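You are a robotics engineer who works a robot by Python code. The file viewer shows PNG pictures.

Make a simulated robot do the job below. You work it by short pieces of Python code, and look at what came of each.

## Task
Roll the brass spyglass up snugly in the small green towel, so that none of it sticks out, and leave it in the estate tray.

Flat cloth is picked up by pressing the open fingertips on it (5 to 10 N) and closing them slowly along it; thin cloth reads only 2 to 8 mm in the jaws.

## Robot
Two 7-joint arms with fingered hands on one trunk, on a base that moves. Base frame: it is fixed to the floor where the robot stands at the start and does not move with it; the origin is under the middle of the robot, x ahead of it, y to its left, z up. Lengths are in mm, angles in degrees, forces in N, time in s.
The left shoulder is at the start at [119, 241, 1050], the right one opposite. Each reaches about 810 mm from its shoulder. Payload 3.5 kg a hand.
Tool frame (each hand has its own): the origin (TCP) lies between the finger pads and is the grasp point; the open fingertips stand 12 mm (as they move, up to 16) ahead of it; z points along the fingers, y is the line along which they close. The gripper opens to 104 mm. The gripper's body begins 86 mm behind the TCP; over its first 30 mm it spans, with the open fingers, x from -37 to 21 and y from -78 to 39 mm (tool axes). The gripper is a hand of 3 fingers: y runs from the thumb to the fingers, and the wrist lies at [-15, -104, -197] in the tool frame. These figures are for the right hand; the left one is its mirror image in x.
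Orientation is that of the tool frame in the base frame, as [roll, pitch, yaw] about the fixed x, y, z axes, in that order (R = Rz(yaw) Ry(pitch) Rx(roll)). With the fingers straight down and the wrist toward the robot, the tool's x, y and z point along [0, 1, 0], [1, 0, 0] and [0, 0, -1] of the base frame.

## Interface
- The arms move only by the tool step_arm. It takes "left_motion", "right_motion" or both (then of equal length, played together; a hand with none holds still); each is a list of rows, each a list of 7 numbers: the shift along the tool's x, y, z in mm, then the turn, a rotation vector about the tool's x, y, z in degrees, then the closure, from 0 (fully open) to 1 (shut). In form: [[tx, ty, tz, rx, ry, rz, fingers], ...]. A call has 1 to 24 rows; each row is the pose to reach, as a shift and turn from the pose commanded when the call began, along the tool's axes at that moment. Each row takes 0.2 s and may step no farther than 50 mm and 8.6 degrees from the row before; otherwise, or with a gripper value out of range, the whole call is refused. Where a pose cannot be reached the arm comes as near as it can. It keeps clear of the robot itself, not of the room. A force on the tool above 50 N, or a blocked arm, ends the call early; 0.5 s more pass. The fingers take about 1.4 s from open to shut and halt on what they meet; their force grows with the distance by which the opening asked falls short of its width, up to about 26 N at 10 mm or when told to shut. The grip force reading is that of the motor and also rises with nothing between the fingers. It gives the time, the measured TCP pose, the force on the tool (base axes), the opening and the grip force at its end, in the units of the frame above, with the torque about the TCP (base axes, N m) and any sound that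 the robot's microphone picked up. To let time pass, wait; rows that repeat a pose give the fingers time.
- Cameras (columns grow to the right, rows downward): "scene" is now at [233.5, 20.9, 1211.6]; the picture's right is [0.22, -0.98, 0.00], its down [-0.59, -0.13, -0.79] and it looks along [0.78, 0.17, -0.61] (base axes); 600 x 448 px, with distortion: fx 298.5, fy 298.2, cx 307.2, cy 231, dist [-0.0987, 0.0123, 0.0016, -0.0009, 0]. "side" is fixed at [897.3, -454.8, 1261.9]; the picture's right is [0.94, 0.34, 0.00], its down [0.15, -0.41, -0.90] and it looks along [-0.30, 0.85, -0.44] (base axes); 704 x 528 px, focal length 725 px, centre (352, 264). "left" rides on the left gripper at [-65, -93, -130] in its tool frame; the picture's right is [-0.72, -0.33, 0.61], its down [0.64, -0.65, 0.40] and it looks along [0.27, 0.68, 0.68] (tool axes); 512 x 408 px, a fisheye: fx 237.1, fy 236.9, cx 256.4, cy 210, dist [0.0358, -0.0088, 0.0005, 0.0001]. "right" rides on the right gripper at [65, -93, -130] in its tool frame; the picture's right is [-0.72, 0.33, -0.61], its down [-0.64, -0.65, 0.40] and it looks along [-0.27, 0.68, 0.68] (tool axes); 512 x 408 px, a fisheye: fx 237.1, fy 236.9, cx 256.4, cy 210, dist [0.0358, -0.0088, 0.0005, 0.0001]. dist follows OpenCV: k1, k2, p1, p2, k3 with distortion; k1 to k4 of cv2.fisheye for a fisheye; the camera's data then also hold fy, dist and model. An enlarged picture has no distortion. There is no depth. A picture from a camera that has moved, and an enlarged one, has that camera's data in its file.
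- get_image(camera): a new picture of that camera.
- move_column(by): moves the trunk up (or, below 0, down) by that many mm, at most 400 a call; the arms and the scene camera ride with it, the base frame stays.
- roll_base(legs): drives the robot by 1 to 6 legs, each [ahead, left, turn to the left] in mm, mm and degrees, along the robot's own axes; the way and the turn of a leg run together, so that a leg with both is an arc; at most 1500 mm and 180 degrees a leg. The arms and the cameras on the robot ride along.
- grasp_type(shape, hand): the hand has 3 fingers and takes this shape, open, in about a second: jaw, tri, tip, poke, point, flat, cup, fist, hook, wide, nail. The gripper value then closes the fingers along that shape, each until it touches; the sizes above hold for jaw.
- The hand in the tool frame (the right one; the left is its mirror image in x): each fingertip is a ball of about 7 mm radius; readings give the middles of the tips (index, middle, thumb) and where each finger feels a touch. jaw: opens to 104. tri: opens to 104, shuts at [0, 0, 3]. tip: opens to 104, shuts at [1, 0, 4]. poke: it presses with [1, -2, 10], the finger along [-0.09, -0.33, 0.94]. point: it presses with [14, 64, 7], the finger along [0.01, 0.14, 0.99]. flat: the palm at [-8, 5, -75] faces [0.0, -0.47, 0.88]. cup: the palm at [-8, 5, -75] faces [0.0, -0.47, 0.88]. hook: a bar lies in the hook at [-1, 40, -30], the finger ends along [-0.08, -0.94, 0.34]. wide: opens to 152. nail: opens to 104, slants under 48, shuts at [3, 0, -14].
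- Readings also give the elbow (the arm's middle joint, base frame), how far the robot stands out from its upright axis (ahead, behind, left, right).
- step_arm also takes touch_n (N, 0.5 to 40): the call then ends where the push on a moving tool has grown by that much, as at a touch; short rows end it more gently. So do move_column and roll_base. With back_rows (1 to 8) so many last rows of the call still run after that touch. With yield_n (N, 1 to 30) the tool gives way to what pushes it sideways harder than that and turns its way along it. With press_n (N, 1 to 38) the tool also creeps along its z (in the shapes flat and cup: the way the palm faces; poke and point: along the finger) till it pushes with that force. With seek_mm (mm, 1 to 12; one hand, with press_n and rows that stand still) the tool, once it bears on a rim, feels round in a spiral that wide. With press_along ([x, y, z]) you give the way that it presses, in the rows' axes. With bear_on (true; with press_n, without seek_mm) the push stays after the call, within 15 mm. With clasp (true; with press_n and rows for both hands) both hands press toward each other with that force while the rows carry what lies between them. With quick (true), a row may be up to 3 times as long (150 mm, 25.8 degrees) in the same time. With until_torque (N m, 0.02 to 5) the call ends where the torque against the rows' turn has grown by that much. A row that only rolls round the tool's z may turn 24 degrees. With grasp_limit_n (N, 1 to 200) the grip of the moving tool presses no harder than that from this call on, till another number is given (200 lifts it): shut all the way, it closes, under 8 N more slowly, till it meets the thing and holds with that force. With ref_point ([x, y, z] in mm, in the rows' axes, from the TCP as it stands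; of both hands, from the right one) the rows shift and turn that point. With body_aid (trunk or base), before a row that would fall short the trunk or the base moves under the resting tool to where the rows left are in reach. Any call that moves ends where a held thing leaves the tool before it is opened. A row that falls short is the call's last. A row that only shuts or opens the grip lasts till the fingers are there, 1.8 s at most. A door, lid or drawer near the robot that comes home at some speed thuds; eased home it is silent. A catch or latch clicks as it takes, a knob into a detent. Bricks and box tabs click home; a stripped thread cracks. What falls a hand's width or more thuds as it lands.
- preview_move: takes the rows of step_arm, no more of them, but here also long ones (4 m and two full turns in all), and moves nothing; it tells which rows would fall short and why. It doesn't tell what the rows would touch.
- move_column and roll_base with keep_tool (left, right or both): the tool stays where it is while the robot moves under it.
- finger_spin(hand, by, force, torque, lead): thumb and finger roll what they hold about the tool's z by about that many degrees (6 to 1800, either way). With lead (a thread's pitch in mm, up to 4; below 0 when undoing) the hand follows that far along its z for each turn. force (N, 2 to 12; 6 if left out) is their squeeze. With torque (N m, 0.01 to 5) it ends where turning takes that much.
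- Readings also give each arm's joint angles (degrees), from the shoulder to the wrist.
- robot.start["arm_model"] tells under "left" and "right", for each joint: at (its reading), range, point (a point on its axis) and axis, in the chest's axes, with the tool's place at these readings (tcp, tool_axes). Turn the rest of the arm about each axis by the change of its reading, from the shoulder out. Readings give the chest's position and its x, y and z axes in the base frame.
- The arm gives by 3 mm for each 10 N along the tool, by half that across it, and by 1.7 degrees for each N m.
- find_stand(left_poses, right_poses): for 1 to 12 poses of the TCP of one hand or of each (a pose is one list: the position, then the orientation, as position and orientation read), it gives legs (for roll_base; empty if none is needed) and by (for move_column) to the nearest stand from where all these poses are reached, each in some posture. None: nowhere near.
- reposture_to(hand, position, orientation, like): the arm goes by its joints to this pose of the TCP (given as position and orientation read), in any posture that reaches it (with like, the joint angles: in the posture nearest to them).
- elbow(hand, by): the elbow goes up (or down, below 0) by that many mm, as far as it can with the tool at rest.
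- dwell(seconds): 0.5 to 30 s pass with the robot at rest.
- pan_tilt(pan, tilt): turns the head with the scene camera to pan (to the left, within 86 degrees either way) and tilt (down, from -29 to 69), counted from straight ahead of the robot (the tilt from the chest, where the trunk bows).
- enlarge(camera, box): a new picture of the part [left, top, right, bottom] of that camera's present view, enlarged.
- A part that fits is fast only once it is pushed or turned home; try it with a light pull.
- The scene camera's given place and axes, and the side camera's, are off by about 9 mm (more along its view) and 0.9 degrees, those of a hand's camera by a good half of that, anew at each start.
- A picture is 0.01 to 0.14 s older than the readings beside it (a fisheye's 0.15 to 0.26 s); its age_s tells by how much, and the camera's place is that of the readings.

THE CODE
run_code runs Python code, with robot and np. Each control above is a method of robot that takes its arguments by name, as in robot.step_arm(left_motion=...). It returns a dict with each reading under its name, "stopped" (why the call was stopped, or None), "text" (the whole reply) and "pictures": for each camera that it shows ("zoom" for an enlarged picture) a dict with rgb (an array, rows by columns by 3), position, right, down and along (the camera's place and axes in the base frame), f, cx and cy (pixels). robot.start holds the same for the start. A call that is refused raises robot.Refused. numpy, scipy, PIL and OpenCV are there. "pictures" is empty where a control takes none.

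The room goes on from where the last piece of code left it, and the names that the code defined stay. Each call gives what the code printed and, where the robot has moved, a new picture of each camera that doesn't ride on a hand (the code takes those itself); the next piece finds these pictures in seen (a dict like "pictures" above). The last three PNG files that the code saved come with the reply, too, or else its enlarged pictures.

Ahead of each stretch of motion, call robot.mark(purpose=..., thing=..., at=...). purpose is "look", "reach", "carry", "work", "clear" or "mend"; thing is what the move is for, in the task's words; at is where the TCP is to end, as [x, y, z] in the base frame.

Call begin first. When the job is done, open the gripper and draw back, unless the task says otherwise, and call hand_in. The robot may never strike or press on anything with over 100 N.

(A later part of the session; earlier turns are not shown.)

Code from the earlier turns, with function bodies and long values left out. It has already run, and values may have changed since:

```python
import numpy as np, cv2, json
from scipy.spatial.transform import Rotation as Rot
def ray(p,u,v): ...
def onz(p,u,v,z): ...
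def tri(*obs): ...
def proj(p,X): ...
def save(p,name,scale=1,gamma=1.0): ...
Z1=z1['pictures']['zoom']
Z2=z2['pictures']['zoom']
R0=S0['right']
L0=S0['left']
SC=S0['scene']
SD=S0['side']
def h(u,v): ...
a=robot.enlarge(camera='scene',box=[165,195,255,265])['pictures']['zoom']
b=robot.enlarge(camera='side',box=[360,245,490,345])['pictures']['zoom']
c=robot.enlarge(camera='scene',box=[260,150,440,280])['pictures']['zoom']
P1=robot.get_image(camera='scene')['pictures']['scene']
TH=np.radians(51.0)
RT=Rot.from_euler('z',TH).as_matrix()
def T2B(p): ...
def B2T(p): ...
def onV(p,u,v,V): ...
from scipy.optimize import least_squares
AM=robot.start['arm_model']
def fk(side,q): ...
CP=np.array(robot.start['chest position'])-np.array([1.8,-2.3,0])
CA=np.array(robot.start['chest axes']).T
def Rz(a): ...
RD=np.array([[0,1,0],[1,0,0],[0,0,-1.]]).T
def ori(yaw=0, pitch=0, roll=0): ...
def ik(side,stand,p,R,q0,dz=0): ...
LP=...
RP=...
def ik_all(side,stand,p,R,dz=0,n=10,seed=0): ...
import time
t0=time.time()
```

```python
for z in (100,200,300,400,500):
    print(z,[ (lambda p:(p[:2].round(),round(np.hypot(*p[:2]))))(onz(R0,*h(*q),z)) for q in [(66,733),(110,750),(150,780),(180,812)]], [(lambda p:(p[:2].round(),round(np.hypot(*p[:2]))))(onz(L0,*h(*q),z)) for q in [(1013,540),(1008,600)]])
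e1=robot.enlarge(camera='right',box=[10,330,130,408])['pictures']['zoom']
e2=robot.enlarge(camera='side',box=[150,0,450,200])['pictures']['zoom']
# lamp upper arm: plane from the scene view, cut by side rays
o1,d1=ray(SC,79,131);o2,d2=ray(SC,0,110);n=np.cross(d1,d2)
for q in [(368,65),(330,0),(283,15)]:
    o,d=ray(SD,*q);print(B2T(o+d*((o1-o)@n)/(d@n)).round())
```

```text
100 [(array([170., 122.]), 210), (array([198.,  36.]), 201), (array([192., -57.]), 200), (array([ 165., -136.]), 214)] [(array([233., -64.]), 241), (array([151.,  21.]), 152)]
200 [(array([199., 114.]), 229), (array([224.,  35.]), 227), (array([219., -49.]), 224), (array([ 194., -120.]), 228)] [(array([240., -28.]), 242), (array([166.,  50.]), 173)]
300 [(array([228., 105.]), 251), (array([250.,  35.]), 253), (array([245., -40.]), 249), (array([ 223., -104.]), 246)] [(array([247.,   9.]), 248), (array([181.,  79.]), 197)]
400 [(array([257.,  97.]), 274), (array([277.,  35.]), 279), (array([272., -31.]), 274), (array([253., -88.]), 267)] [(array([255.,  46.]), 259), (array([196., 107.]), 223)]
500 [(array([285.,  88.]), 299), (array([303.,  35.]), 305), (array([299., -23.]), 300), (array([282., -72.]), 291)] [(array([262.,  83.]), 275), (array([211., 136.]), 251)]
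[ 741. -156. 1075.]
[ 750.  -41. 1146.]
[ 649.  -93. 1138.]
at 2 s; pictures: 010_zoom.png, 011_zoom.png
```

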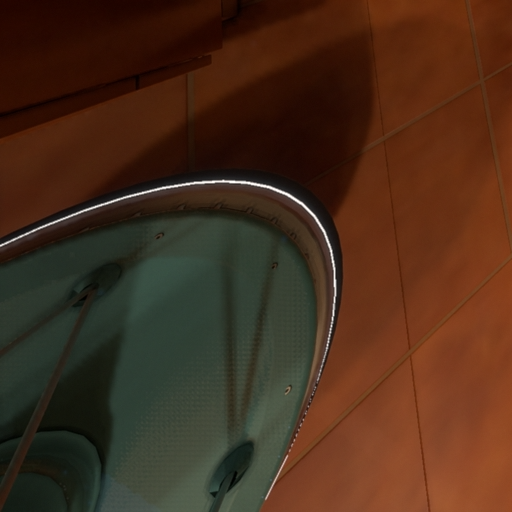

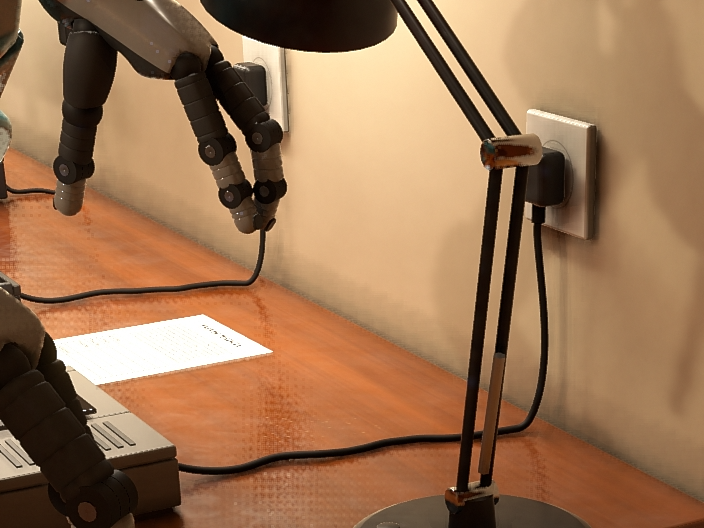

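```python
def ikz(side,stand,p,R,q0,ez,dz=0):
    Rs=Rz(stand[2]);o=np.array([stand[0],stand[1],dz])
    Rc=Rs@CA;pc=o+Rs@CP
    pt=Rc.T@(np.array(p)-pc);Rt=Rc.T@R
    rg=np.array(AM[side]['range'])
    def f(q):
        a,B,pts=fk(side,q)
        return np.r_[a-pt,200*Rot.from_matrix(B@Rt.T).as_rotvec(),0.02*((Rc@pts[3]+pc)[2]-ez)]
    s=least_squares(f,np.clip(q0,rg[:,0]+1,rg[:,1]-1),bounds=(rg[:,0],rg[:,1]),max_nfev=80)
    a,B,pts=fk(side,s.x)
    return s.x,np.linalg.norm(s.fun[:6]),Rc@pts[3]+pc
LP=[('spy',(715,-331,812),ori(11)),('put',(612,-617,814),ori(0)),('pinch',(505,-542,802),ori(-18)),('over',(640,-542,845),ori(-18))]
RP=[('pinch',(505,-692,802),ori(18)),('over',(640,-692,845),ori(18)),('flat0',(510,-617,790),ori(0,28)),('flat1',(760,-617,790),ori(0,28)),('pick',(750,-617,815),ori(0,10)),('tray',(518,-317,820),ori(0,10))]
for stand in [(0,-450,0),(10,-450,-6),(30,-450,-10)]:
    print(stand)
    for side,PP,q in (('left',LP,np.array([100,30,-90,90,60,-80,70.])),('right',RP,np.array([90,60,-70,110,60,-65,30.]))):
        for n,p,R in PP:
            q,e,el=ikz(side,stand,p,R,q,1030);print('  ',side,n,q.round(),round(e,1),el.round())
print(robot.preview_move(right_motion=[[0,0,50,0,0,0,0]]))
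```

```text
(0, -450, 0)
   left spy [102.  19. -92.  69.  53. -70.  69.] 0.0 [ 413. -139. 1030.]
   left put [102. -23. -93.  47.  52. -75.  76.] 0.0 [ 384. -351. 1030.]
   left pinch [103.   4. -96. 101.  48. -79.  86.] 0.0 [ 420. -217. 1030.]
   left over [102.  -2. -85.  67.  54. -70.  55.] 0.0 [ 418. -246. 1030.]
   right pinch [ 97.  70. -91. 129.  54. -58.  51.] 0.0 [ 246. -963. 1030.]
   right over [ 99.  52. -82.  96.  69. -60.  30.] 0.0 [ 324. -910. 1030.]
   right flat0 [ 105.   45. -125.  140.   -2.  -90.  114.] 0.0 [ 347. -887. 1030.]
   right flat1 [ 104.   29. -114.   81.   14.  -46.  101.] 0.0 [ 394. -812. 1030.]
   right pick [102.  28. -96.  73.  49. -53.  61.] 0.0 [ 397. -806. 1030.]
   right tray [103. -10. -97.  91.  41. -94. 103.] 0.0 [ 410. -609. 1030.]
(10, -450, -6)
   left spy [102.  32. -91.  83.  51. -74.  75.] 0.0 [ 437. -117. 1030.]
   left put [102. -10. -93.  64.  51. -82.  85.] 0.0 [ 434. -333. 1030.]
   left pinch [103.  12. -97. 110.  47. -84.  91.] 0.0 [ 455. -221. 1030.]
   left over [102.  10. -86.  81.  53. -75.  63.] 0.0 [ 455. -231. 1030.]
   right pinch [100.  60. -94. 126.  54. -59.  52.] 0.0 [ 248. -965. 1030.]
   right over [100.  43. -83.  92.  69. -60.  29.] 0.0 [ 322. -907. 1030.]
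   right flat0 [ 105.   37. -123.  137.    0.  -89.  113.] 0.0 [ 340. -887. 1030.]
   right flat1 [ 104.   19. -115.   75.   16.  -44.  101.] 0.0 [ 386. -804. 1030.]
   right pick [103.  18. -96.  66.  51. -51.  59.] 0.0 [ 389. -796. 1030.]
   right tray [103. -18. -98.  86.  41. -91. 100.] 0.0 [ 391. -610. 1030.]
(30, -450, -10)
   left spy [101.  41. -91.  95.  50. -78.  80.] 0.0 [ 461. -100. 1030.]
   left put [102.  -2. -93.  77.  50. -87.  92.] 0.0 [ 476. -324. 1030.]
   left pinch [103.  16. -97. 118.  47. -88.  97.] 0.0 [ 491. -229. 1030.]
   left over [102.  17. -86.  92.  52. -79.  69.] 0.0 [ 491. -221. 1030.]
   right pinch [101.  56. -95. 127.  53. -59.  53.] 0.0 [ 254. -969. 1030.]
   right over [101.  38. -84.  93.  68. -60.  31.] 0.0 [ 326. -912. 1030.]
   right flat0 [ 105.   31. -123.  137.    1.  -90.  114.] 0.0 [ 347. -886. 1030.]
   right flat1 [ 104.   15. -115.   75.   16.  -45.  101.] 0.0 [ 390. -807. 1030.]
   right pick [103.  14. -97.  67.  50. -51.  60.] 0.0 [ 392. -800. 1030.]
   right tray [102. -23. -98.  85.  41. -92. 100.] 0.0 [ 392. -610. 1028.]
{'stopped': None, 'text': 'every row is in reach\nright fingertips at the last pose, as now bent (base frame): [[624.0, -25.0, 971.0], [625.0, -42.0, 970.0], [507.0, -31.0, 972.0]]', 'every row is in reach': '', 'right fingertips at the last pose, as now bent (base frame)': [[624.0, -25.0, 971.0], [625.0, -42.0, 970.0], [507.0, -31.0, 972.0]], 'pictures': {}}
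at 2 s; pictures: scene, side
```

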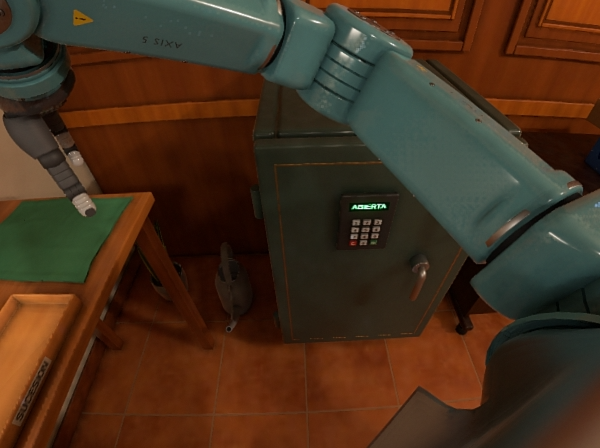

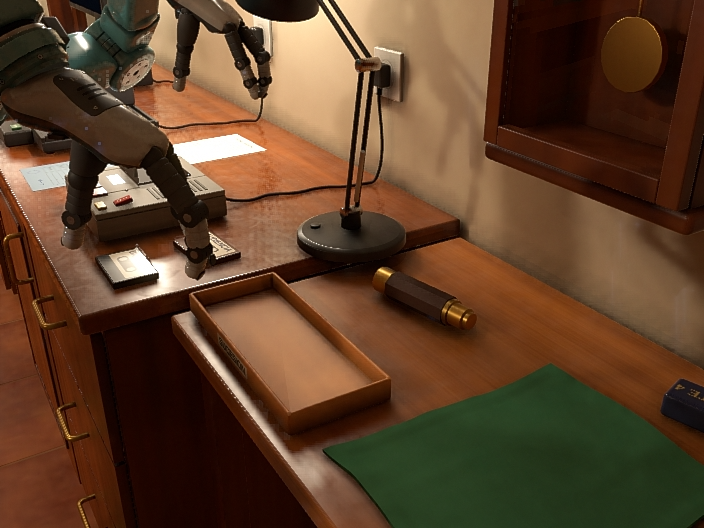

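```python
th=np.radians(46.0)
Vm=np.array([[np.sin(th),-(1-np.cos(th))],[1-np.cos(th),np.sin(th)]])/th
d=T2B((5,-445,0))[:2]-np.array([1.8,-2.3])
leg=np.linalg.solve(Vm,d);print(leg)
robot.mark(purpose='reach',thing='brass spyglass',at=T2B((715,-331,812)).round().tolist())
r=robot.roll_base(legs=[[float(leg[0]),float(leg[1]),46.0]])
print(r['stopped'])
r=robot.pan_tilt(pan=-8,tilt=42)
print(r['text'])
ST=r
print(B2T([*r['robot x, y, heading'][:2],0]),B2T(r['left_position']),B2T(r['right_position']))
```

```text
[ 218.38959123 -398.3566791 ]
stopped in leg 1: the robot was blocked (the scanner: something stands in the base's way); the commanded pose is now the measured one
t: 10.1
left_position: [337.2, 300.3, 1048.5]
left_orientation: [-180.0, 0.0, 134.2]
left_force: [0.7, -0.7, -0.2]
left_torque: [0.02, 0.01, 0.01]
left_opening: 103.5
left_grip_force: 0.1
left_shape: jaw
left_fingertips: [[-6.0, 58.1, 3.0], [10.4, 59.3, 4.2], [-0.6, -59.2, 2.3]]
left_joint angles: [27.1, 86.8, 37.8, 125.6, 94.5, -101.2, 34.3]
left_elbow: [45.1, 221.2, 1055.0]
right_position: [752.6, 106.1, 1024.6]
right_orientation: [180.0, 0.0, 134.3]
right_force: [0.1, 0.5, -0.9]
right_torque: [-0.02, 0.01, 0.02]
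right_opening: 103.8
right_grip_force: 0.0
right_shape: jaw
right_fingertips: [[5.8, 57.6, 3.5], [-10.9, 59.0, 4.5], [0.7, -58.4, 2.1]]
right_joint angles: [117.0, 16.5, -70.5, 96.5, -114.2, 103.2, -107.2]
right_elbow: [828.7, -194.0, 1113.4]
trunk travel left (down, up): [-150.0, 604.0]
robot x, y, heading: [324.5, -263.2, 44.3]
stands out: [642.0, 240.0, 608.0, 365.0]
chest position: [395.7, -196.7, 1056.2]
chest axes: [[0.6881, 0.6703, -0.2779], [-0.6977, 0.7164, 0.0], [0.1991, 0.1939, 0.9606]]
head pan, tilt: [-8.0, 42.1]
stops so far: 1
[-3.30350160e-01 -4.17820991e+02  0.00000000e+00] [ 445.58376809  -73.06870477 1048.5       ] [ 556.08171281 -518.1091571  1024.6       ]
at 10 s; pictures: scene, side
```

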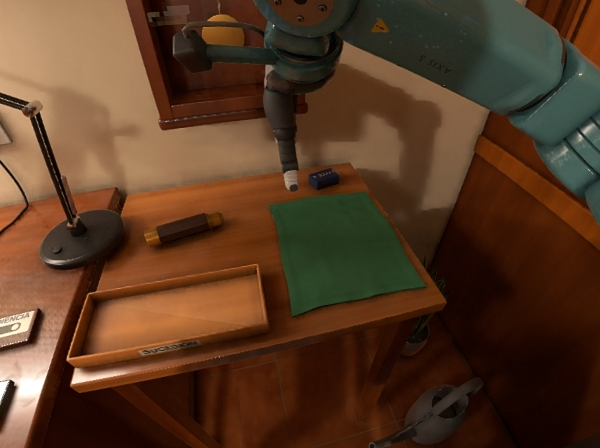

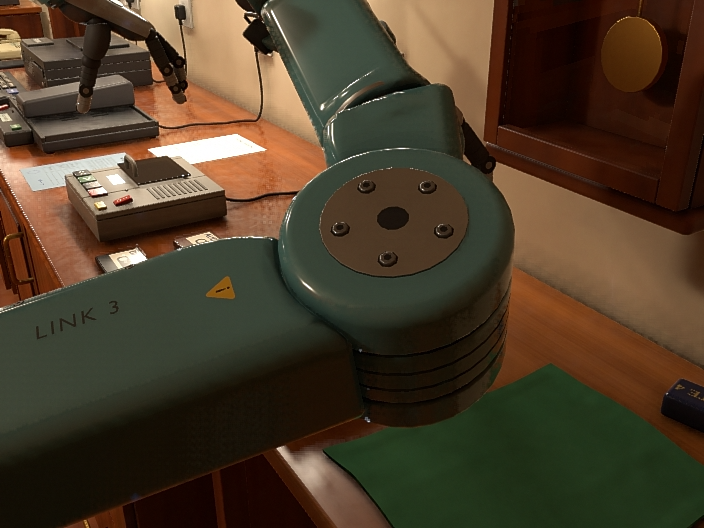

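```python
STAND=(0,-418,-6.7)
for side,PP,q in (('left',LP,np.array([100,30,-90,90,60,-80,70.])),('right',RP,np.array([90,60,-70,110,60,-65,30.]))):
    for n,p,R in PP:
        q,e,el=ikz(side,STAND,p,R,q,1030);print('  ',side,n,q.round(),round(e,1),el.round())
SC2=robot.get_image(camera='scene')['pictures']['scene']
R2=robot.get_image(camera='right')['pictures']['right']
L2=robot.get_image(camera='left')['pictures']['left']
save(SC2,'s.png',2,0.8);save(R2,'r.png',2,0.8);save(L2,'l.png',2,0.8)
```

```text
left spy [102.  27. -91.  78.  51. -74.  75.] 0.0 [ 438. -116. 1030.]
   left put [102. -17. -93.  51.  52. -78.  80.] 0.0 [ 408. -341. 1030.]
   left pinch [103.   7. -96. 103.  48. -83.  90.] 0.0 [ 447. -220. 1030.]
   left over [102.   4. -85.  72.  53. -73.  61.] 0.0 [ 445. -234. 1030.]
   right pinch [ 99.  63. -92. 122.  58. -55.  44.] 0.0 [ 220. -942. 1030.]
   right over [100.  43. -83.  87.  73. -58.  22.] 0.0 [ 305. -881. 1030.]
   right flat0 [ 105.   44. -122.  135.   -2.  -81.  110.] 0.0 [ 300. -886. 1030.]
   right flat1 [ 105.   20. -116.   71.   17.  -39.  100.] 0.0 [ 369. -783. 1030.]
   right pick [103.  19. -96.  62.  55. -47.  53.] 0.0 [ 374. -772. 1030.]
   right tray [103. -13. -97.  91.  40. -91. 100.] 0.0 [ 386. -610. 1030.]
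at 10 s; pictures: s.png, r.png, l.png
```

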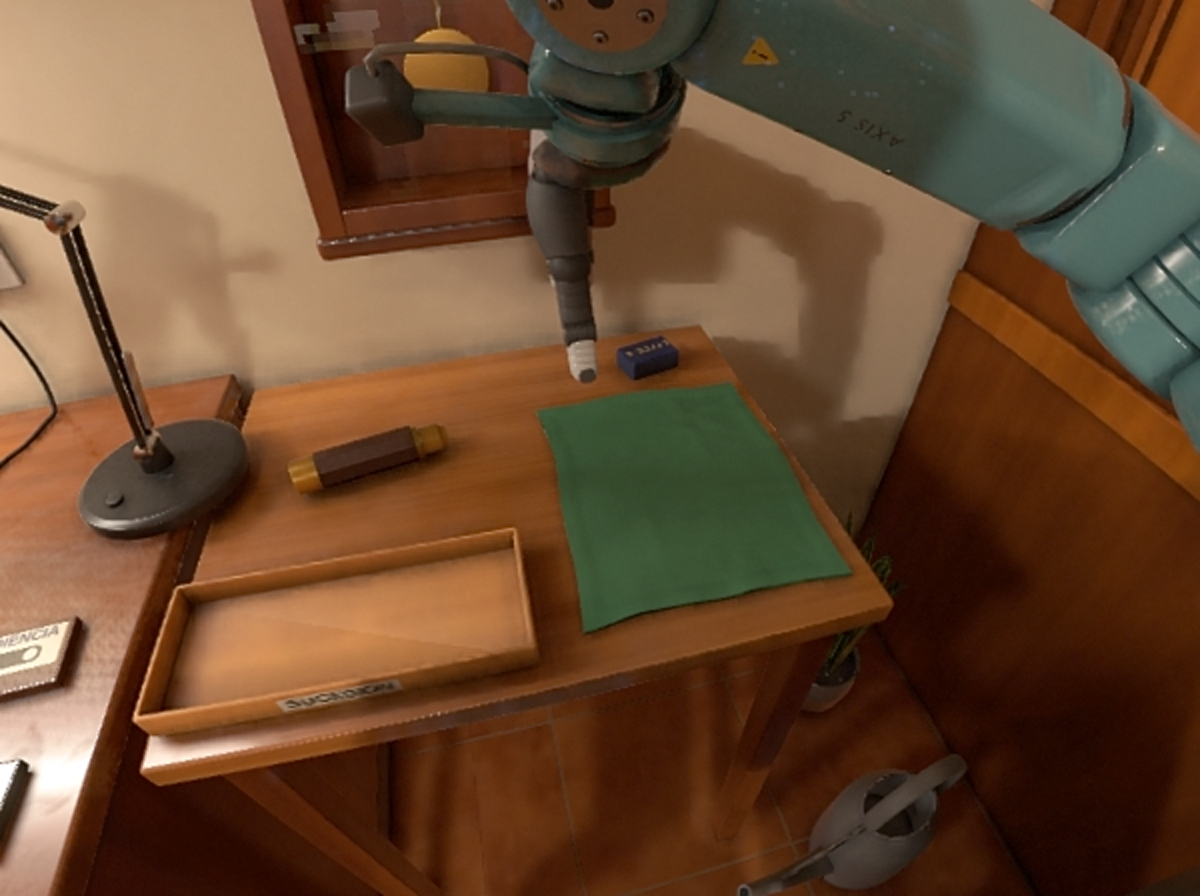

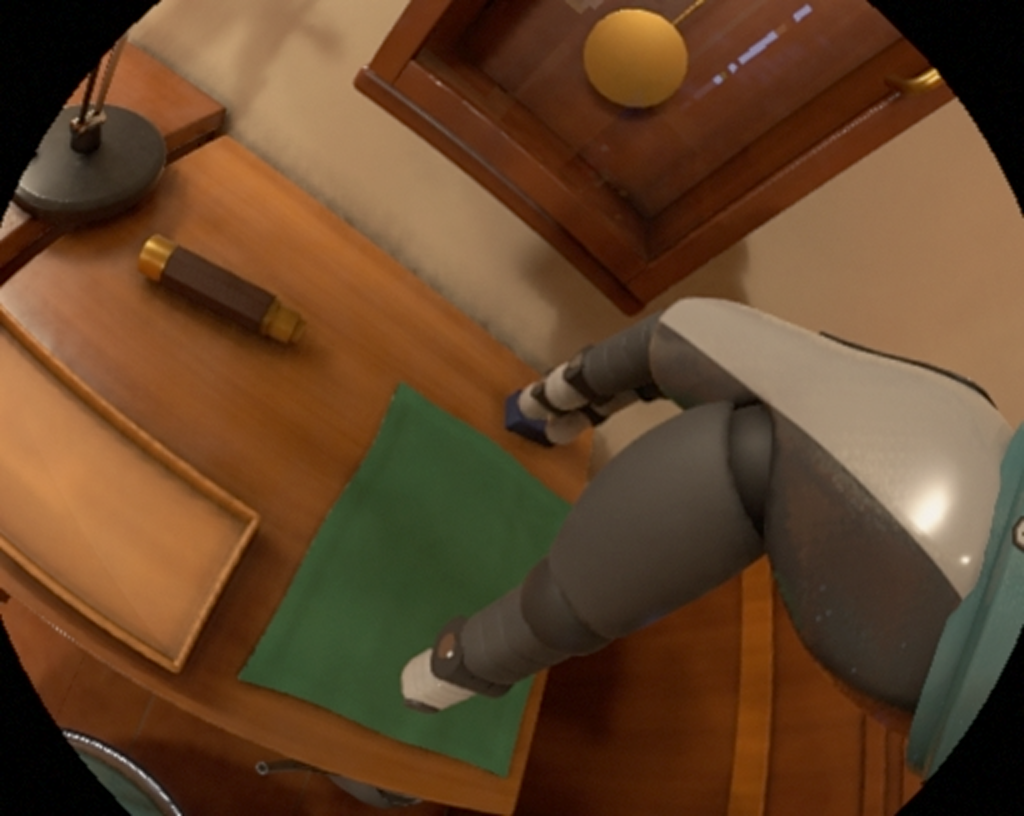

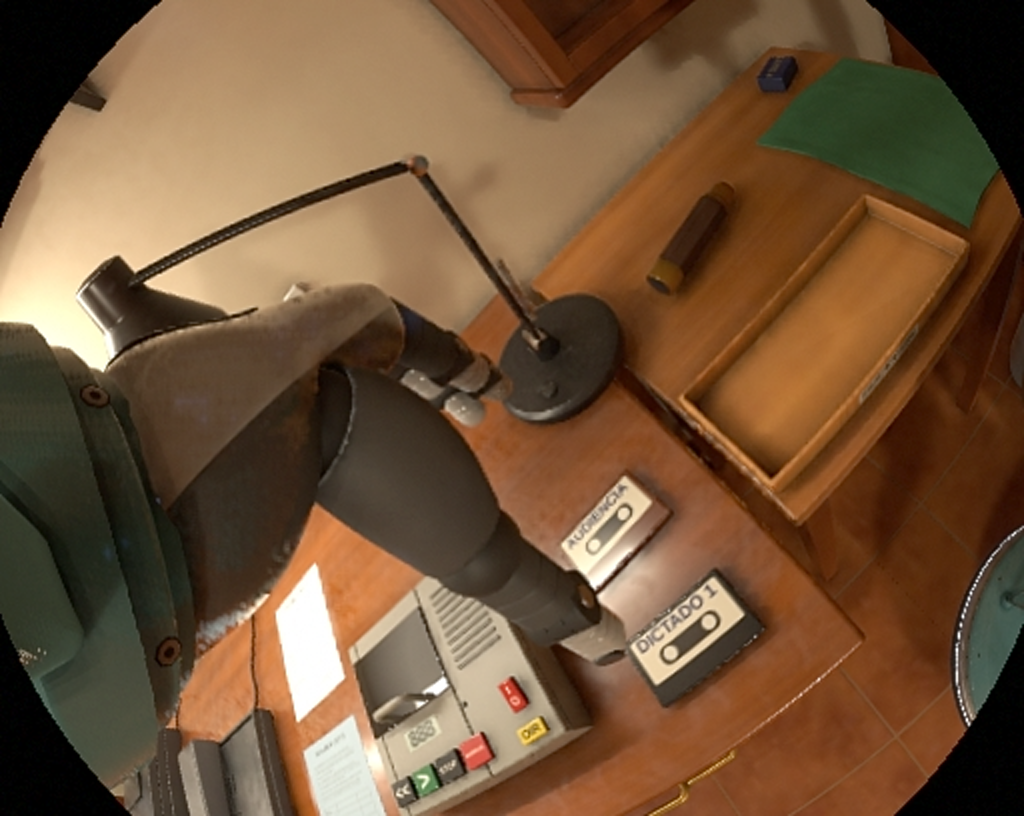

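```python
OBS={
'twFL':[('scene',Z1,263,94),('side',Z2,505,316),('right',R0,*h(269,174)),('left',L0,*h(577,244)),('scene',SC2,*h(538,411)),('right',R2,*h(402,382)),('left',L2,*h(757,143)),('scene',c,23,178)],
'twNL':[('scene',Z1,391,200),('side',Z2,211,427),('right',R0,*h(303,414)),('left',L0,*h(788,190)),('scene',SC2,*h(584,632)),('right',R2,*h(239,678)),('left',L2,*h(969,227)),('scene',P1,*h(168,567)),('scene',c,260,374)],
'twFR':[('scene',Z1,381,49),('right',R0,*h(438,205)),('left',L0,*h(594,146)),('scene',SC2,*h(732,383)),('left',L2,*h(842,58)),('scene',c,243,93)],
'twNR':[('right',R0,*h(506,396)),('left',L0,*h(761,91)),('scene',SC2,*h(852,573)),('right',R2,*h(507,776)),('scene',P1,*h(265,394))],
'trFR':[('scene',Z1,310,156),('side',Z2,298,335),('right',R0,*h(246,295)),('left',L0,*h(699,216)),('scene',SC2,*h(516,528)),('right',R2,*h(259,517)),('left',L2,*h(865,196)),('scene',P1,*h(24,590))],
'trNR':[('scene',Z1,374,208),('side',Z2,165,380),('right',R0,*h(267,427)),('left',L0,*h(803,194)),('scene',SC2,*h(537,647)),('right',R2,*h(177,670)),('left',L2,*h(969,244)),('scene',P1,*h(148,590))],
'trFL':[('scene',Z1,66,270),('side',Z2,146,198),('left',L0,*h(693,464)),('scene',SC2,*h(176,587)),('left',L2,*h(679,399))],
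'trNL':[('scene',Z1,108,361),('side',Z2,38,225),('left',L0,*h(839,459)),('scene',SC2,*h(134,719)),('left',L2,*h(776,487))],
'tbNR':[('scene',Z1,548,137),('right',R0,*h(528,424)),('left',L0,*h(781,81)),('scene',SC2,*h(893,603)),('scene',P1,*h(303,385))],
'tbNL':[('scene',Z1,121,405),('side',Z2,16,254),('left',L0,*h(869,473)),('scene',SC2,*h(141,770)),('left',L2,*h(797,521))],
'tbFR':[('scene',Z1,330,22),('right',R0,*h(415,143)),('left',L0,*h(529,175)),('scene',SC2,*h(700,325)),('left',L2,*h(772,47))],
'o1':[('scene',a,392,117),('side',b,518,276)],'o2':[('scene',a,154,243),('side',b,214,140)],
'o3':[('scene',a,414,129),('side',b,473,291)],'o4':[('scene',a,180,255),('side',b,175,153)],
'o5':[('scene',a,437,162),('side',b,437,343)],'o6':[('scene',a,205,291),('side',b,143,202)],
'o7':[('scene',a,446,195),('side',b,435,397)],'o8':[('scene',a,215,328),('side',b,138,257)],
'lamp':[('scene',SC,79,131),('side',SD,368,65),('scene',SC2,*h(66,217)),('left',L2,*h(418,165))],
}
CAMS=['scene','side','right','left']
def corr(p,e):
    M=np.array([p['right'],p['down'],p['along']]).T
    q=dict(p);q['position']=np.array(p['position'])+M@e[:3]
    M2=M@Rot.from_rotvec(np.radians(e[3:])).as_matrix()
    q['right'],q['down'],q['along']=M2.T
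    return q
def BA(OBS,FIX=[]):
    names=list(OBS);X0=np.array([tri(*[o[1:] for o in OBS[n]])[0] for n in names])
    sig={'scene':[5,5,7,.55,.55,.55],'side':[5,5,7,.55,.55,.55],'right':[3,3,4,.35,.35,.35],'left':[3,3,4,.35,.35,.35]}
    def f(x):
        E=dict(zip(CAMS,x[:24].reshape(4,6)));X=x[24:].reshape(-1,3);res=[]
        for n,P in zip(names,X):
            for cam,p,u,v in OBS[n]:
                s=0.7*max(1,p['f']/450)
                res+=list((proj(corr(p,E[cam]),P)[0]-[u,v])/s)
        for cam,p,u,v,P,s in FIX: res+=list((proj(corr(p,E[cam]),P)[0]-[u,v])/s)
        for cam in CAMS: res+=list(E[cam]/np.array(sig[cam]))
        return np.array(res)
    s=least_squares(f,np.r_[np.zeros(24),X0.ravel()],loss='soft_l1',f_scale=1.5)
    return dict(zip(CAMS,s.x[:24].reshape(4,6))),dict(zip(names,s.x[24:].reshape(-1,3))),s
def tipsB(r,side):
    R=Rot.from_euler('xyz',r[side+'_orientation'],degrees=True).as_matrix()
    return np.array(r[side+'_position'])+np.array(r[side+'_fingertips'])@R.T
E,X,s=BA(OBS)
print(np.sqrt(np.mean(s.fun**2)))
for k in E: print(k,E[k].round(2))
for k in X: print(k,B2T(X[k]).round(1))
print('thumb in scene',proj(corr(SC2,E['scene']),tipsB(ST,'right'))*2+.5)
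print('tips in right',proj(corr(R2,E['right']),tipsB(ST,'right'))*2+.5)
print('tips in left',proj(corr(L2,E['left']),tipsB(ST,'left'))*2+.5)
print('tips in side',proj(corr(SD,E['side']),tipsB(robot.start,'right')),proj(corr(e2,E['side']),tipsB(robot.start,'left')))
```

```text
0.6415590900254151
scene [ -0.58   3.12 -11.12  -0.32  -0.57  -0.03]
side [ 0.29  2.04 -4.15 -0.04 -0.01 -0.06]
right [-0.32 -0.02  9.34 -0.12  0.38 -0.02]
left [-3.46  6.37 -3.84 -0.3   0.27 -0.01]
twFL [ 775.4 -503.8  784.7]
twNL [ 475.7 -495.3  783.9]
twFR [ 770.6 -745.9  786.5]
twNR [ 472.8 -737.3  784.6]
trFR [ 581.6 -455.9  806.3]
trNR [ 459.6 -454.3  807.2]
trFL [ 585.6 -160.1  806.1]
trNL [ 463.3 -159.1  805.9]
tbNR [ 437.1 -758.9  779.3]
tbNL [ 438.6 -154.2  777. ]
tbFR [ 924.  -757.5  780.8]
o1 [ 744.6 -364.7  816.8]
o2 [ 724.7 -265.   816.1]
o3 [ 729.3 -366.8  818.3]
o4 [ 709.7 -269.2  818. ]
o5 [ 717.7 -368.8  808.6]
o6 [ 698.7 -271.3  807.9]
o7 [ 717.3 -369.5  793.5]
o8 [ 698.  -270.7  791.9]
lamp [ 743.8 -150.5 1072.5]
thumb in scene [[563.41321933 279.14895751]
 [586.45556699 278.05683563]
 [585.76750595 364.39580096]]
tips in right [[534.98826151 403.18642419]
 [561.59507339 427.18004237]
 [428.73137523 675.34065046]]
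tips in left [[495.84980614 387.04744512]
 [471.45159476 409.98199983]
 [600.19762351 634.84015396]]
tips in side [[203.93204821 258.44705909]
 [194.30401626 269.03591306]
 [ 73.96307882 238.15752441]] [[247.42686422 219.96916167]
 [262.5060733  215.9870288 ]
 [ 68.96403659 200.59133555]]
at 10 s; pictures: none, as the robot has not moved
```

```python
def chestT(r): return RT.T@np.array(r['chest axes']).T, B2T(r['chest position'])
Rc,pc=chestT(ST)
pw=np.array([490,-790,890.]);Rw=ori(18)
qw,e,el=ikz('right',STAND,pw,Rw,np.array([99,63,-92,122,58,-55,44.]),1050);print(qw.round(),e,el.round())
q0=np.array(ST['right_joint angles'])
for t in np.linspace(0,1,9):
    p,R,pts=fk('right',q0+(qw-q0)*t)
    print(round(t,2),(Rc@p+pc).round(),'cam',(Rc@(p+R@[65,-93,-130])+pc).round(),'elbow',(Rc@pts[3]+pc).round(),'fing',(Rc@(p+R@[0,70,10])+pc).round())
def eul(RTt): return Rot.from_matrix(RT@RTt).as_euler('xyz',degrees=True).round(2).tolist()
print(eul(Rw))
```

```text
[102.  77. -78. 117.  82. -62.  18.] 4.008637487616064e-13 [ 150. -966. 1050.]
0.0 [ 556. -517. 1024.] cam [ 471. -442. 1154.] elbow [ 368. -766. 1116.] fing [ 625. -525. 1014.]
0.12 [ 508. -459. 1016.] cam [ 472. -463. 1185.] elbow [ 355. -803. 1105.] fing [ 570. -457.  983.]
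0.25 [ 471. -422. 1071.] cam [ 497. -513. 1216.] elbow [ 337. -838. 1093.] fing [ 516. -407. 1019.]
0.38 [ 484. -433. 1157.] cam [ 537. -586. 1215.] elbow [ 314. -870. 1082.] fing [ 504. -397. 1099.]
0.5 [ 547. -498. 1213.] cam [ 563. -665. 1169.] elbow [ 287. -899. 1072.] fing [ 548. -441. 1172.]
0.62 [ 620. -602. 1195.] cam [ 549. -724. 1097.] elbow [ 256. -923. 1063.] fing [ 622. -532. 1186.]
0.75 [ 649. -705. 1104.] cam [ 498. -754. 1036.] elbow [ 222. -943. 1057.] fing [ 673. -641. 1120.]
0.88 [ 602. -774.  982.] cam [ 432. -760. 1011.] elbow [ 185. -959. 1052.] fing [ 655. -730.  999.]
1.0 [ 487. -794.  890.] cam [ 379. -761. 1020.] elbow [ 147. -969. 1050.] fing [ 554. -772.  880.]
[-180.0, 0.0, 159.0]
at 10 s; pictures: none, as the robot has not moved
```

```python
def brief(r):
    print('t',r['t'],'stopped:',r['stopped'])
    for s in ('left','right'):
        R=RT.T@Rot.from_euler('xyz',r[s+'_orientation'],degrees=True).as_matrix()
        y,p_,x=Rot.from_matrix(R@RD.T).as_euler('ZXY',degrees=True)
        print(s,'pos',B2T(r[s+'_position']).round(1),'yaw,pitch,roll',round(y,1),round(-x,1),round(p_,1),'F',B2T(r[s+'_force']).round(1),'open',r[s+'_opening'],'grip',r[s+'_grip_force'],'elbow',B2T(r[s+'_elbow']).round(),'q',np.round(r[s+'_joint angles']))
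        print('    tips',r[s+'_fingertips'],{k:v for k,v in r.items() if k.startswith(s) and ('touch' in k or 'feel' in k or 'mean' in k)})
    known=set(robot.start.keys())
    ex={k:v for k,v in r.items() if k not in known and not k.startswith(('left','right'))}
    if ex: print(ex)
pw=np.array([490,-785,920.])
qw,e,el=ikz('right',STAND,pw,Rw,qw,1060)
robot.mark(purpose='reach',thing='small green towel',at=T2B(pw).round().tolist())
try:
    r=robot.reposture_to(hand='right',position=T2B(pw).round(1).tolist(),orientation=eul(Rw),like=qw.round(1).tolist())
    ST=r;brief(r)
except robot.Refused as ex: print('refused',ex)
```

```text
t 14.8 stopped: None
left pos [ 445.5  -73.1 1048.6] yaw,pitch,roll -6.8 -0.0 0.0 F [ 0.3 -1.   0.3] open 103.5 grip 0.1 elbow [ 200.  104. 1055.] q [  27.   87.   38.  126.   94. -101.   34.]
    tips [[-6.0, 58.1, 3.0], [10.4, 59.3, 4.2], [-0.6, -59.2, 2.3]] {}
right pos [ 490.  -787.   919.6] yaw,pitch,roll 18.0 0.1 -0.1 F [-0.3 -0.8  0.6] open 103.6 grip 0.0 elbow [ 157. -967. 1056.] q [107.  75. -78. 117.  85. -66.  19.]
    tips [[5.8, 57.6, 3.5], [-10.9, 59.0, 4.5], [0.7, -58.4, 2.1]] {}
{'stops so far': 1}
at 15 s; pictures: scene, side
```

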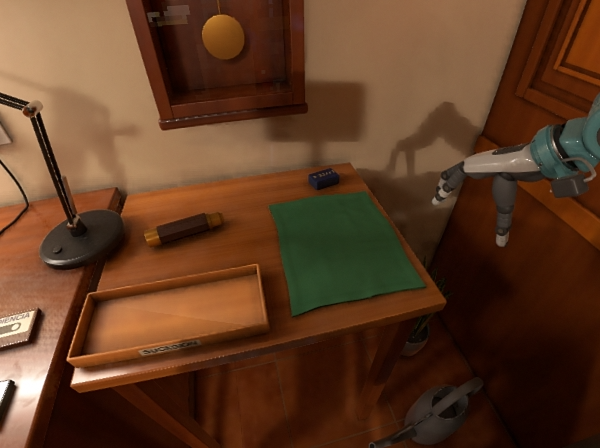

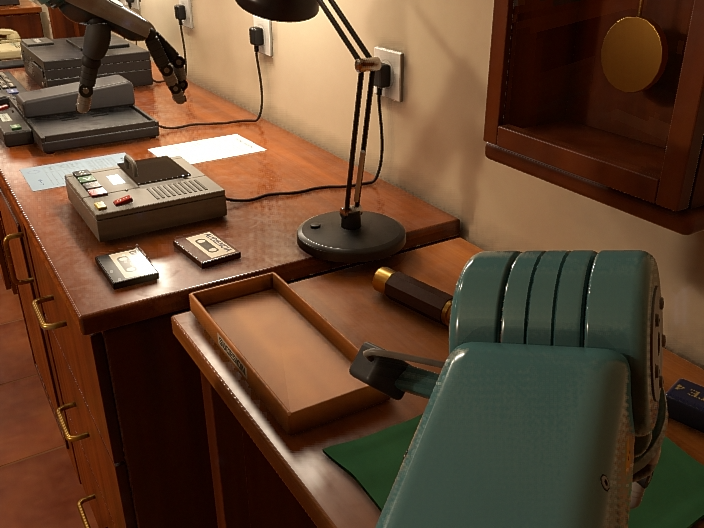

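```python
from scipy.spatial.transform import Slerp
def poseT(r,s):
    return B2T(r[s+'_position']),RT.T@Rot.from_euler('xyz',r[s+'_orientation'],degrees=True).as_matrix()
CMD={s:list(poseT(ST,s))+[0.0] for s in ('left','right')}
def rows_from(s,poses):
    p0,R0_,_=CMD[s]
    return [[*(R0_.T@(np.array(p)-p0)).round(2).tolist(),*Rot.from_matrix(R0_.T@R).as_rotvec(degrees=True).round(3).tolist(),float(np.clip(g,0,1))] for p,R,g in poses]
def seg(A,B,n,ease=True,via=None):
    sl=Slerp([0,1],Rot.from_matrix([A[1],B[1]]));out=[]
    for i in range(1,n+1):
        t=i/n
        if ease: t=0.5*t+0.5*(1-np.cos(np.pi*t))/2
        a_,b_=np.array(A[0],float),np.array(B[0],float)
        if via is None: p=a_*(1-t)+b_*t
        elif np.ndim(via)==1: p=(1-t)**2*a_+2*t*(1-t)*np.array(via)+t*t*b_
        else: p=(1-t)**3*a_+3*t*(1-t)**2*np.array(via[0])+3*t*t*(1-t)*np.array(via[1])+t**3*b_
        out.append((p,sl(min(t,1)).as_matrix(),A[2]*(1-t)+B[2]*t))
    return out
def prev(left=None,right=None):
    kw={}
    if left: kw['left_motion']=rows_from('left',left)
    if right: kw['right_motion']=rows_from('right',right)
    t=robot.preview_move(**kw)['text'];print(t);return 'every row is in reach' in t
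def go(left=None,right=None,**kw):
    global ST
    if left: kw['left_motion']=rows_from('left',left)
    if right: kw['right_motion']=rows_from('right',right)
    r=robot.step_arm(**kw);ST=r
    for s,P in (('left',left),('right',right)):
        if P:
            if r['stopped'] or 'press_n' in kw or 'yield_n' in kw: CMD[s]=list(poseT(r,s))+[P[-1][2]]
            else: CMD[s]=[np.array(P[-1][0],float),P[-1][1],P[-1][2]]
    brief(r);return r
def pic(cam): return robot.get_image(camera=cam)['pictures'][cam]
tgt=(np.array([722,-324,870.]),ori(11.3),0.2)
P=seg(CMD['left'],tgt,13,via=(680,-310,980))
if prev(left=P):
    robot.mark(purpose='reach',thing='brass spyglass',at=T2B((724,-324,804)).round().tolist())
    r=go(left=P)
    L3=pic('left');R3=pic('right');SC3=pic('scene')
    save(L3,'l.png',2,0.8);save(R3,'r.png',2,0.8)
```

```text
left hand would fall short: row 10, 11, 12, 13 (row 10: joint 1, 2 at its end (1 is at the shoulder); short by 5.0 mm and 0.0 degrees; another posture of the arm reaches the last pose; with body_aid the robot looks for a place from which the rows are in reach)
left fingertips at the last pose, as now bent (base frame): [[739.0, 406.0, 867.0], [724.0, 415.0, 866.0], [679.0, 305.0, 868.0]]
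at 15 s; pictures: scene, side
```

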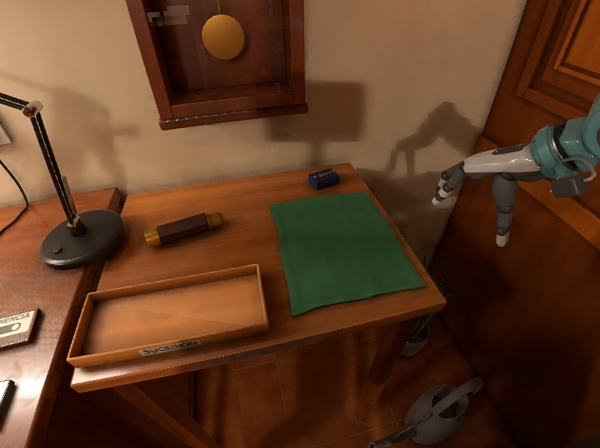

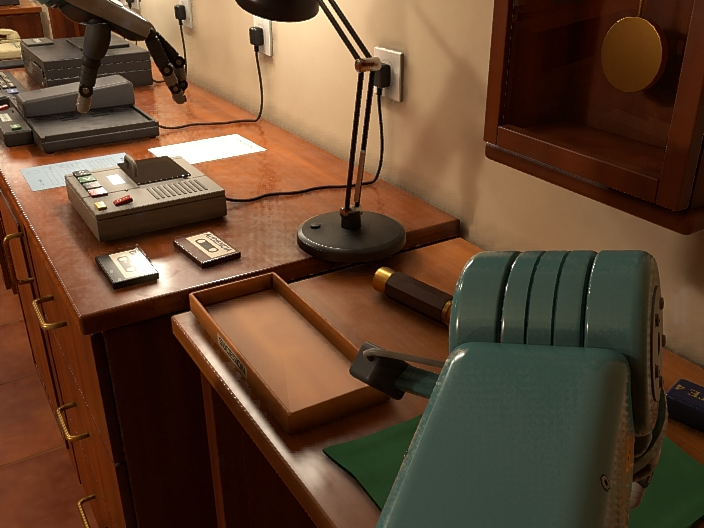

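```python
ql,e,el=ikz('left',STAND,tgt[0],tgt[1],np.array([102,27,-91,78,51,-74,75.]),1040);print(ql.round(),e,el.round())
q0=np.array(ST['left_joint angles']);Rc,pc=chestT(ST)
for t in np.linspace(0,1,9):
    p,R,pts=fk('left',q0+(ql-q0)*t)
    print(round(t,2),(Rc@p+pc).round(),'cam',(Rc@(p+R@[-65,-93,-130])+pc).round(),'elbow',(Rc@pts[3]+pc).round(),'wrist',(Rc@pts[5]+pc).round(),'fing',(Rc@(p+R@[0,70,10])+pc).round())
print(B2T(tri((corr(L2,E['left']),*h(110,280)),(corr(SD,E['side']),283,-60))[0]))
```

```text
[103.  27. -82.  77.  52. -82.  68.] 7.428435925282653e-13 [ 439. -115. 1040.]
0.0 [ 445.  -73. 1049.] cam [ 345. -126. 1179.] elbow [ 201.  103. 1056.] wrist [ 343.  -45. 1246.] fing [ 515.  -81. 1039.]
0.12 [ 484.  -70. 1018.] cam [ 396. -107. 1161.] elbow [ 219.   97. 1018.] wrist [ 387.  -15. 1212.] fing [ 554.  -72. 1005.]
0.25 [525. -84. 981.] cam [ 450. -106. 1135.] elbow [247.  83. 987.] wrist [ 436.   -8. 1172.] fing [594. -83. 964.]
0.38 [ 567. -118.  945.] cam [ 503. -128. 1105.] elbow [282.  61. 965.] wrist [ 487.  -28. 1134.] fing [ 634. -115.  923.]
0.5 [ 604. -165.  912.] cam [ 551. -173. 1076.] elbow [321.  32. 957.] wrist [ 535.  -72. 1103.] fing [ 669. -162.  886.]
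0.62 [ 635. -219.  886.] cam [ 588. -233. 1051.] elbow [359.  -2. 961.] wrist [ 573. -134. 1083.] fing [ 699. -215.  857.]
0.75 [ 661. -270.  868.] cam [ 613. -300. 1030.] elbow [393. -39. 977.] wrist [ 598. -205. 1072.] fing [ 726. -263.  840.]
0.88 [ 688. -307.  860.] cam [ 628. -362. 1013.] elbow [ 420.  -79. 1005.] wrist [ 610. -274. 1068.] fing [ 754. -297.  839.]
1.0 [ 720. -328.  870.] cam [ 641. -410. 1000.] elbow [ 437. -119. 1040.] wrist [ 614. -334. 1068.] fing [ 788. -314.  860.]
[ 731.04011727   66.85803575 1223.7       ]
at 15 s; pictures: none, as the robot has not moved
```

```python
pl=np.array([708,-326,910.])
ql,e,el=ikz('left',STAND,pl,ori(11.3),ql,1055);print(ql.round(),e,el.round())
robot.mark(purpose='reach',thing='brass spyglass',at=T2B((724,-324,804)).round().tolist())
r=robot.reposture_to(hand='left',position=T2B(pl).round(1).tolist(),orientation=eul(ori(11.3)),like=ql.round(1).tolist())
ST=r;brief(r);CMD['left']=list(poseT(r,'left'))+[0.0]
L3=pic('left');R3=pic('right');SC3=pic('scene');ST3=r
save(L3,'l.png',2,0.8);save(R3,'r.png',2,0.8);save(SC3,'s.png',2,0.8)
```

```text
[106.  27. -79.  80.  53. -87.  68.] 2.524397851895643e-13 [ 438. -111. 1055.]
t 18.4 stopped: None
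left pos [ 708.1 -326.3  910.3] yaw,pitch,roll 11.3 -0.0 0.1 F [ 0.6 -0.7  0.9] open 103.5 grip 0.0 elbow [ 436. -115. 1049.] q [104.  27. -76.  80.  52. -88.  66.]
    tips [[-6.0, 58.1, 3.0], [10.4, 59.3, 4.2], [-0.6, -59.2, 2.3]] {}
right pos [ 490.1 -786.8  919.9] yaw,pitch,roll 18.2 0.0 -0.2 F [-0.1 -0.6 -0.7] open 103.6 grip 0.1 elbow [ 159. -966. 1057.] q [104.  75. -75. 117.  84. -67.  19.]
    tips [[5.8, 57.6, 3.5], [-10.9, 59.0, 4.5], [0.7, -58.4, 2.1]] {}
{'stops so far': 1}
at 18 s; pictures: scene, side, l.png, r.png, s.png
```

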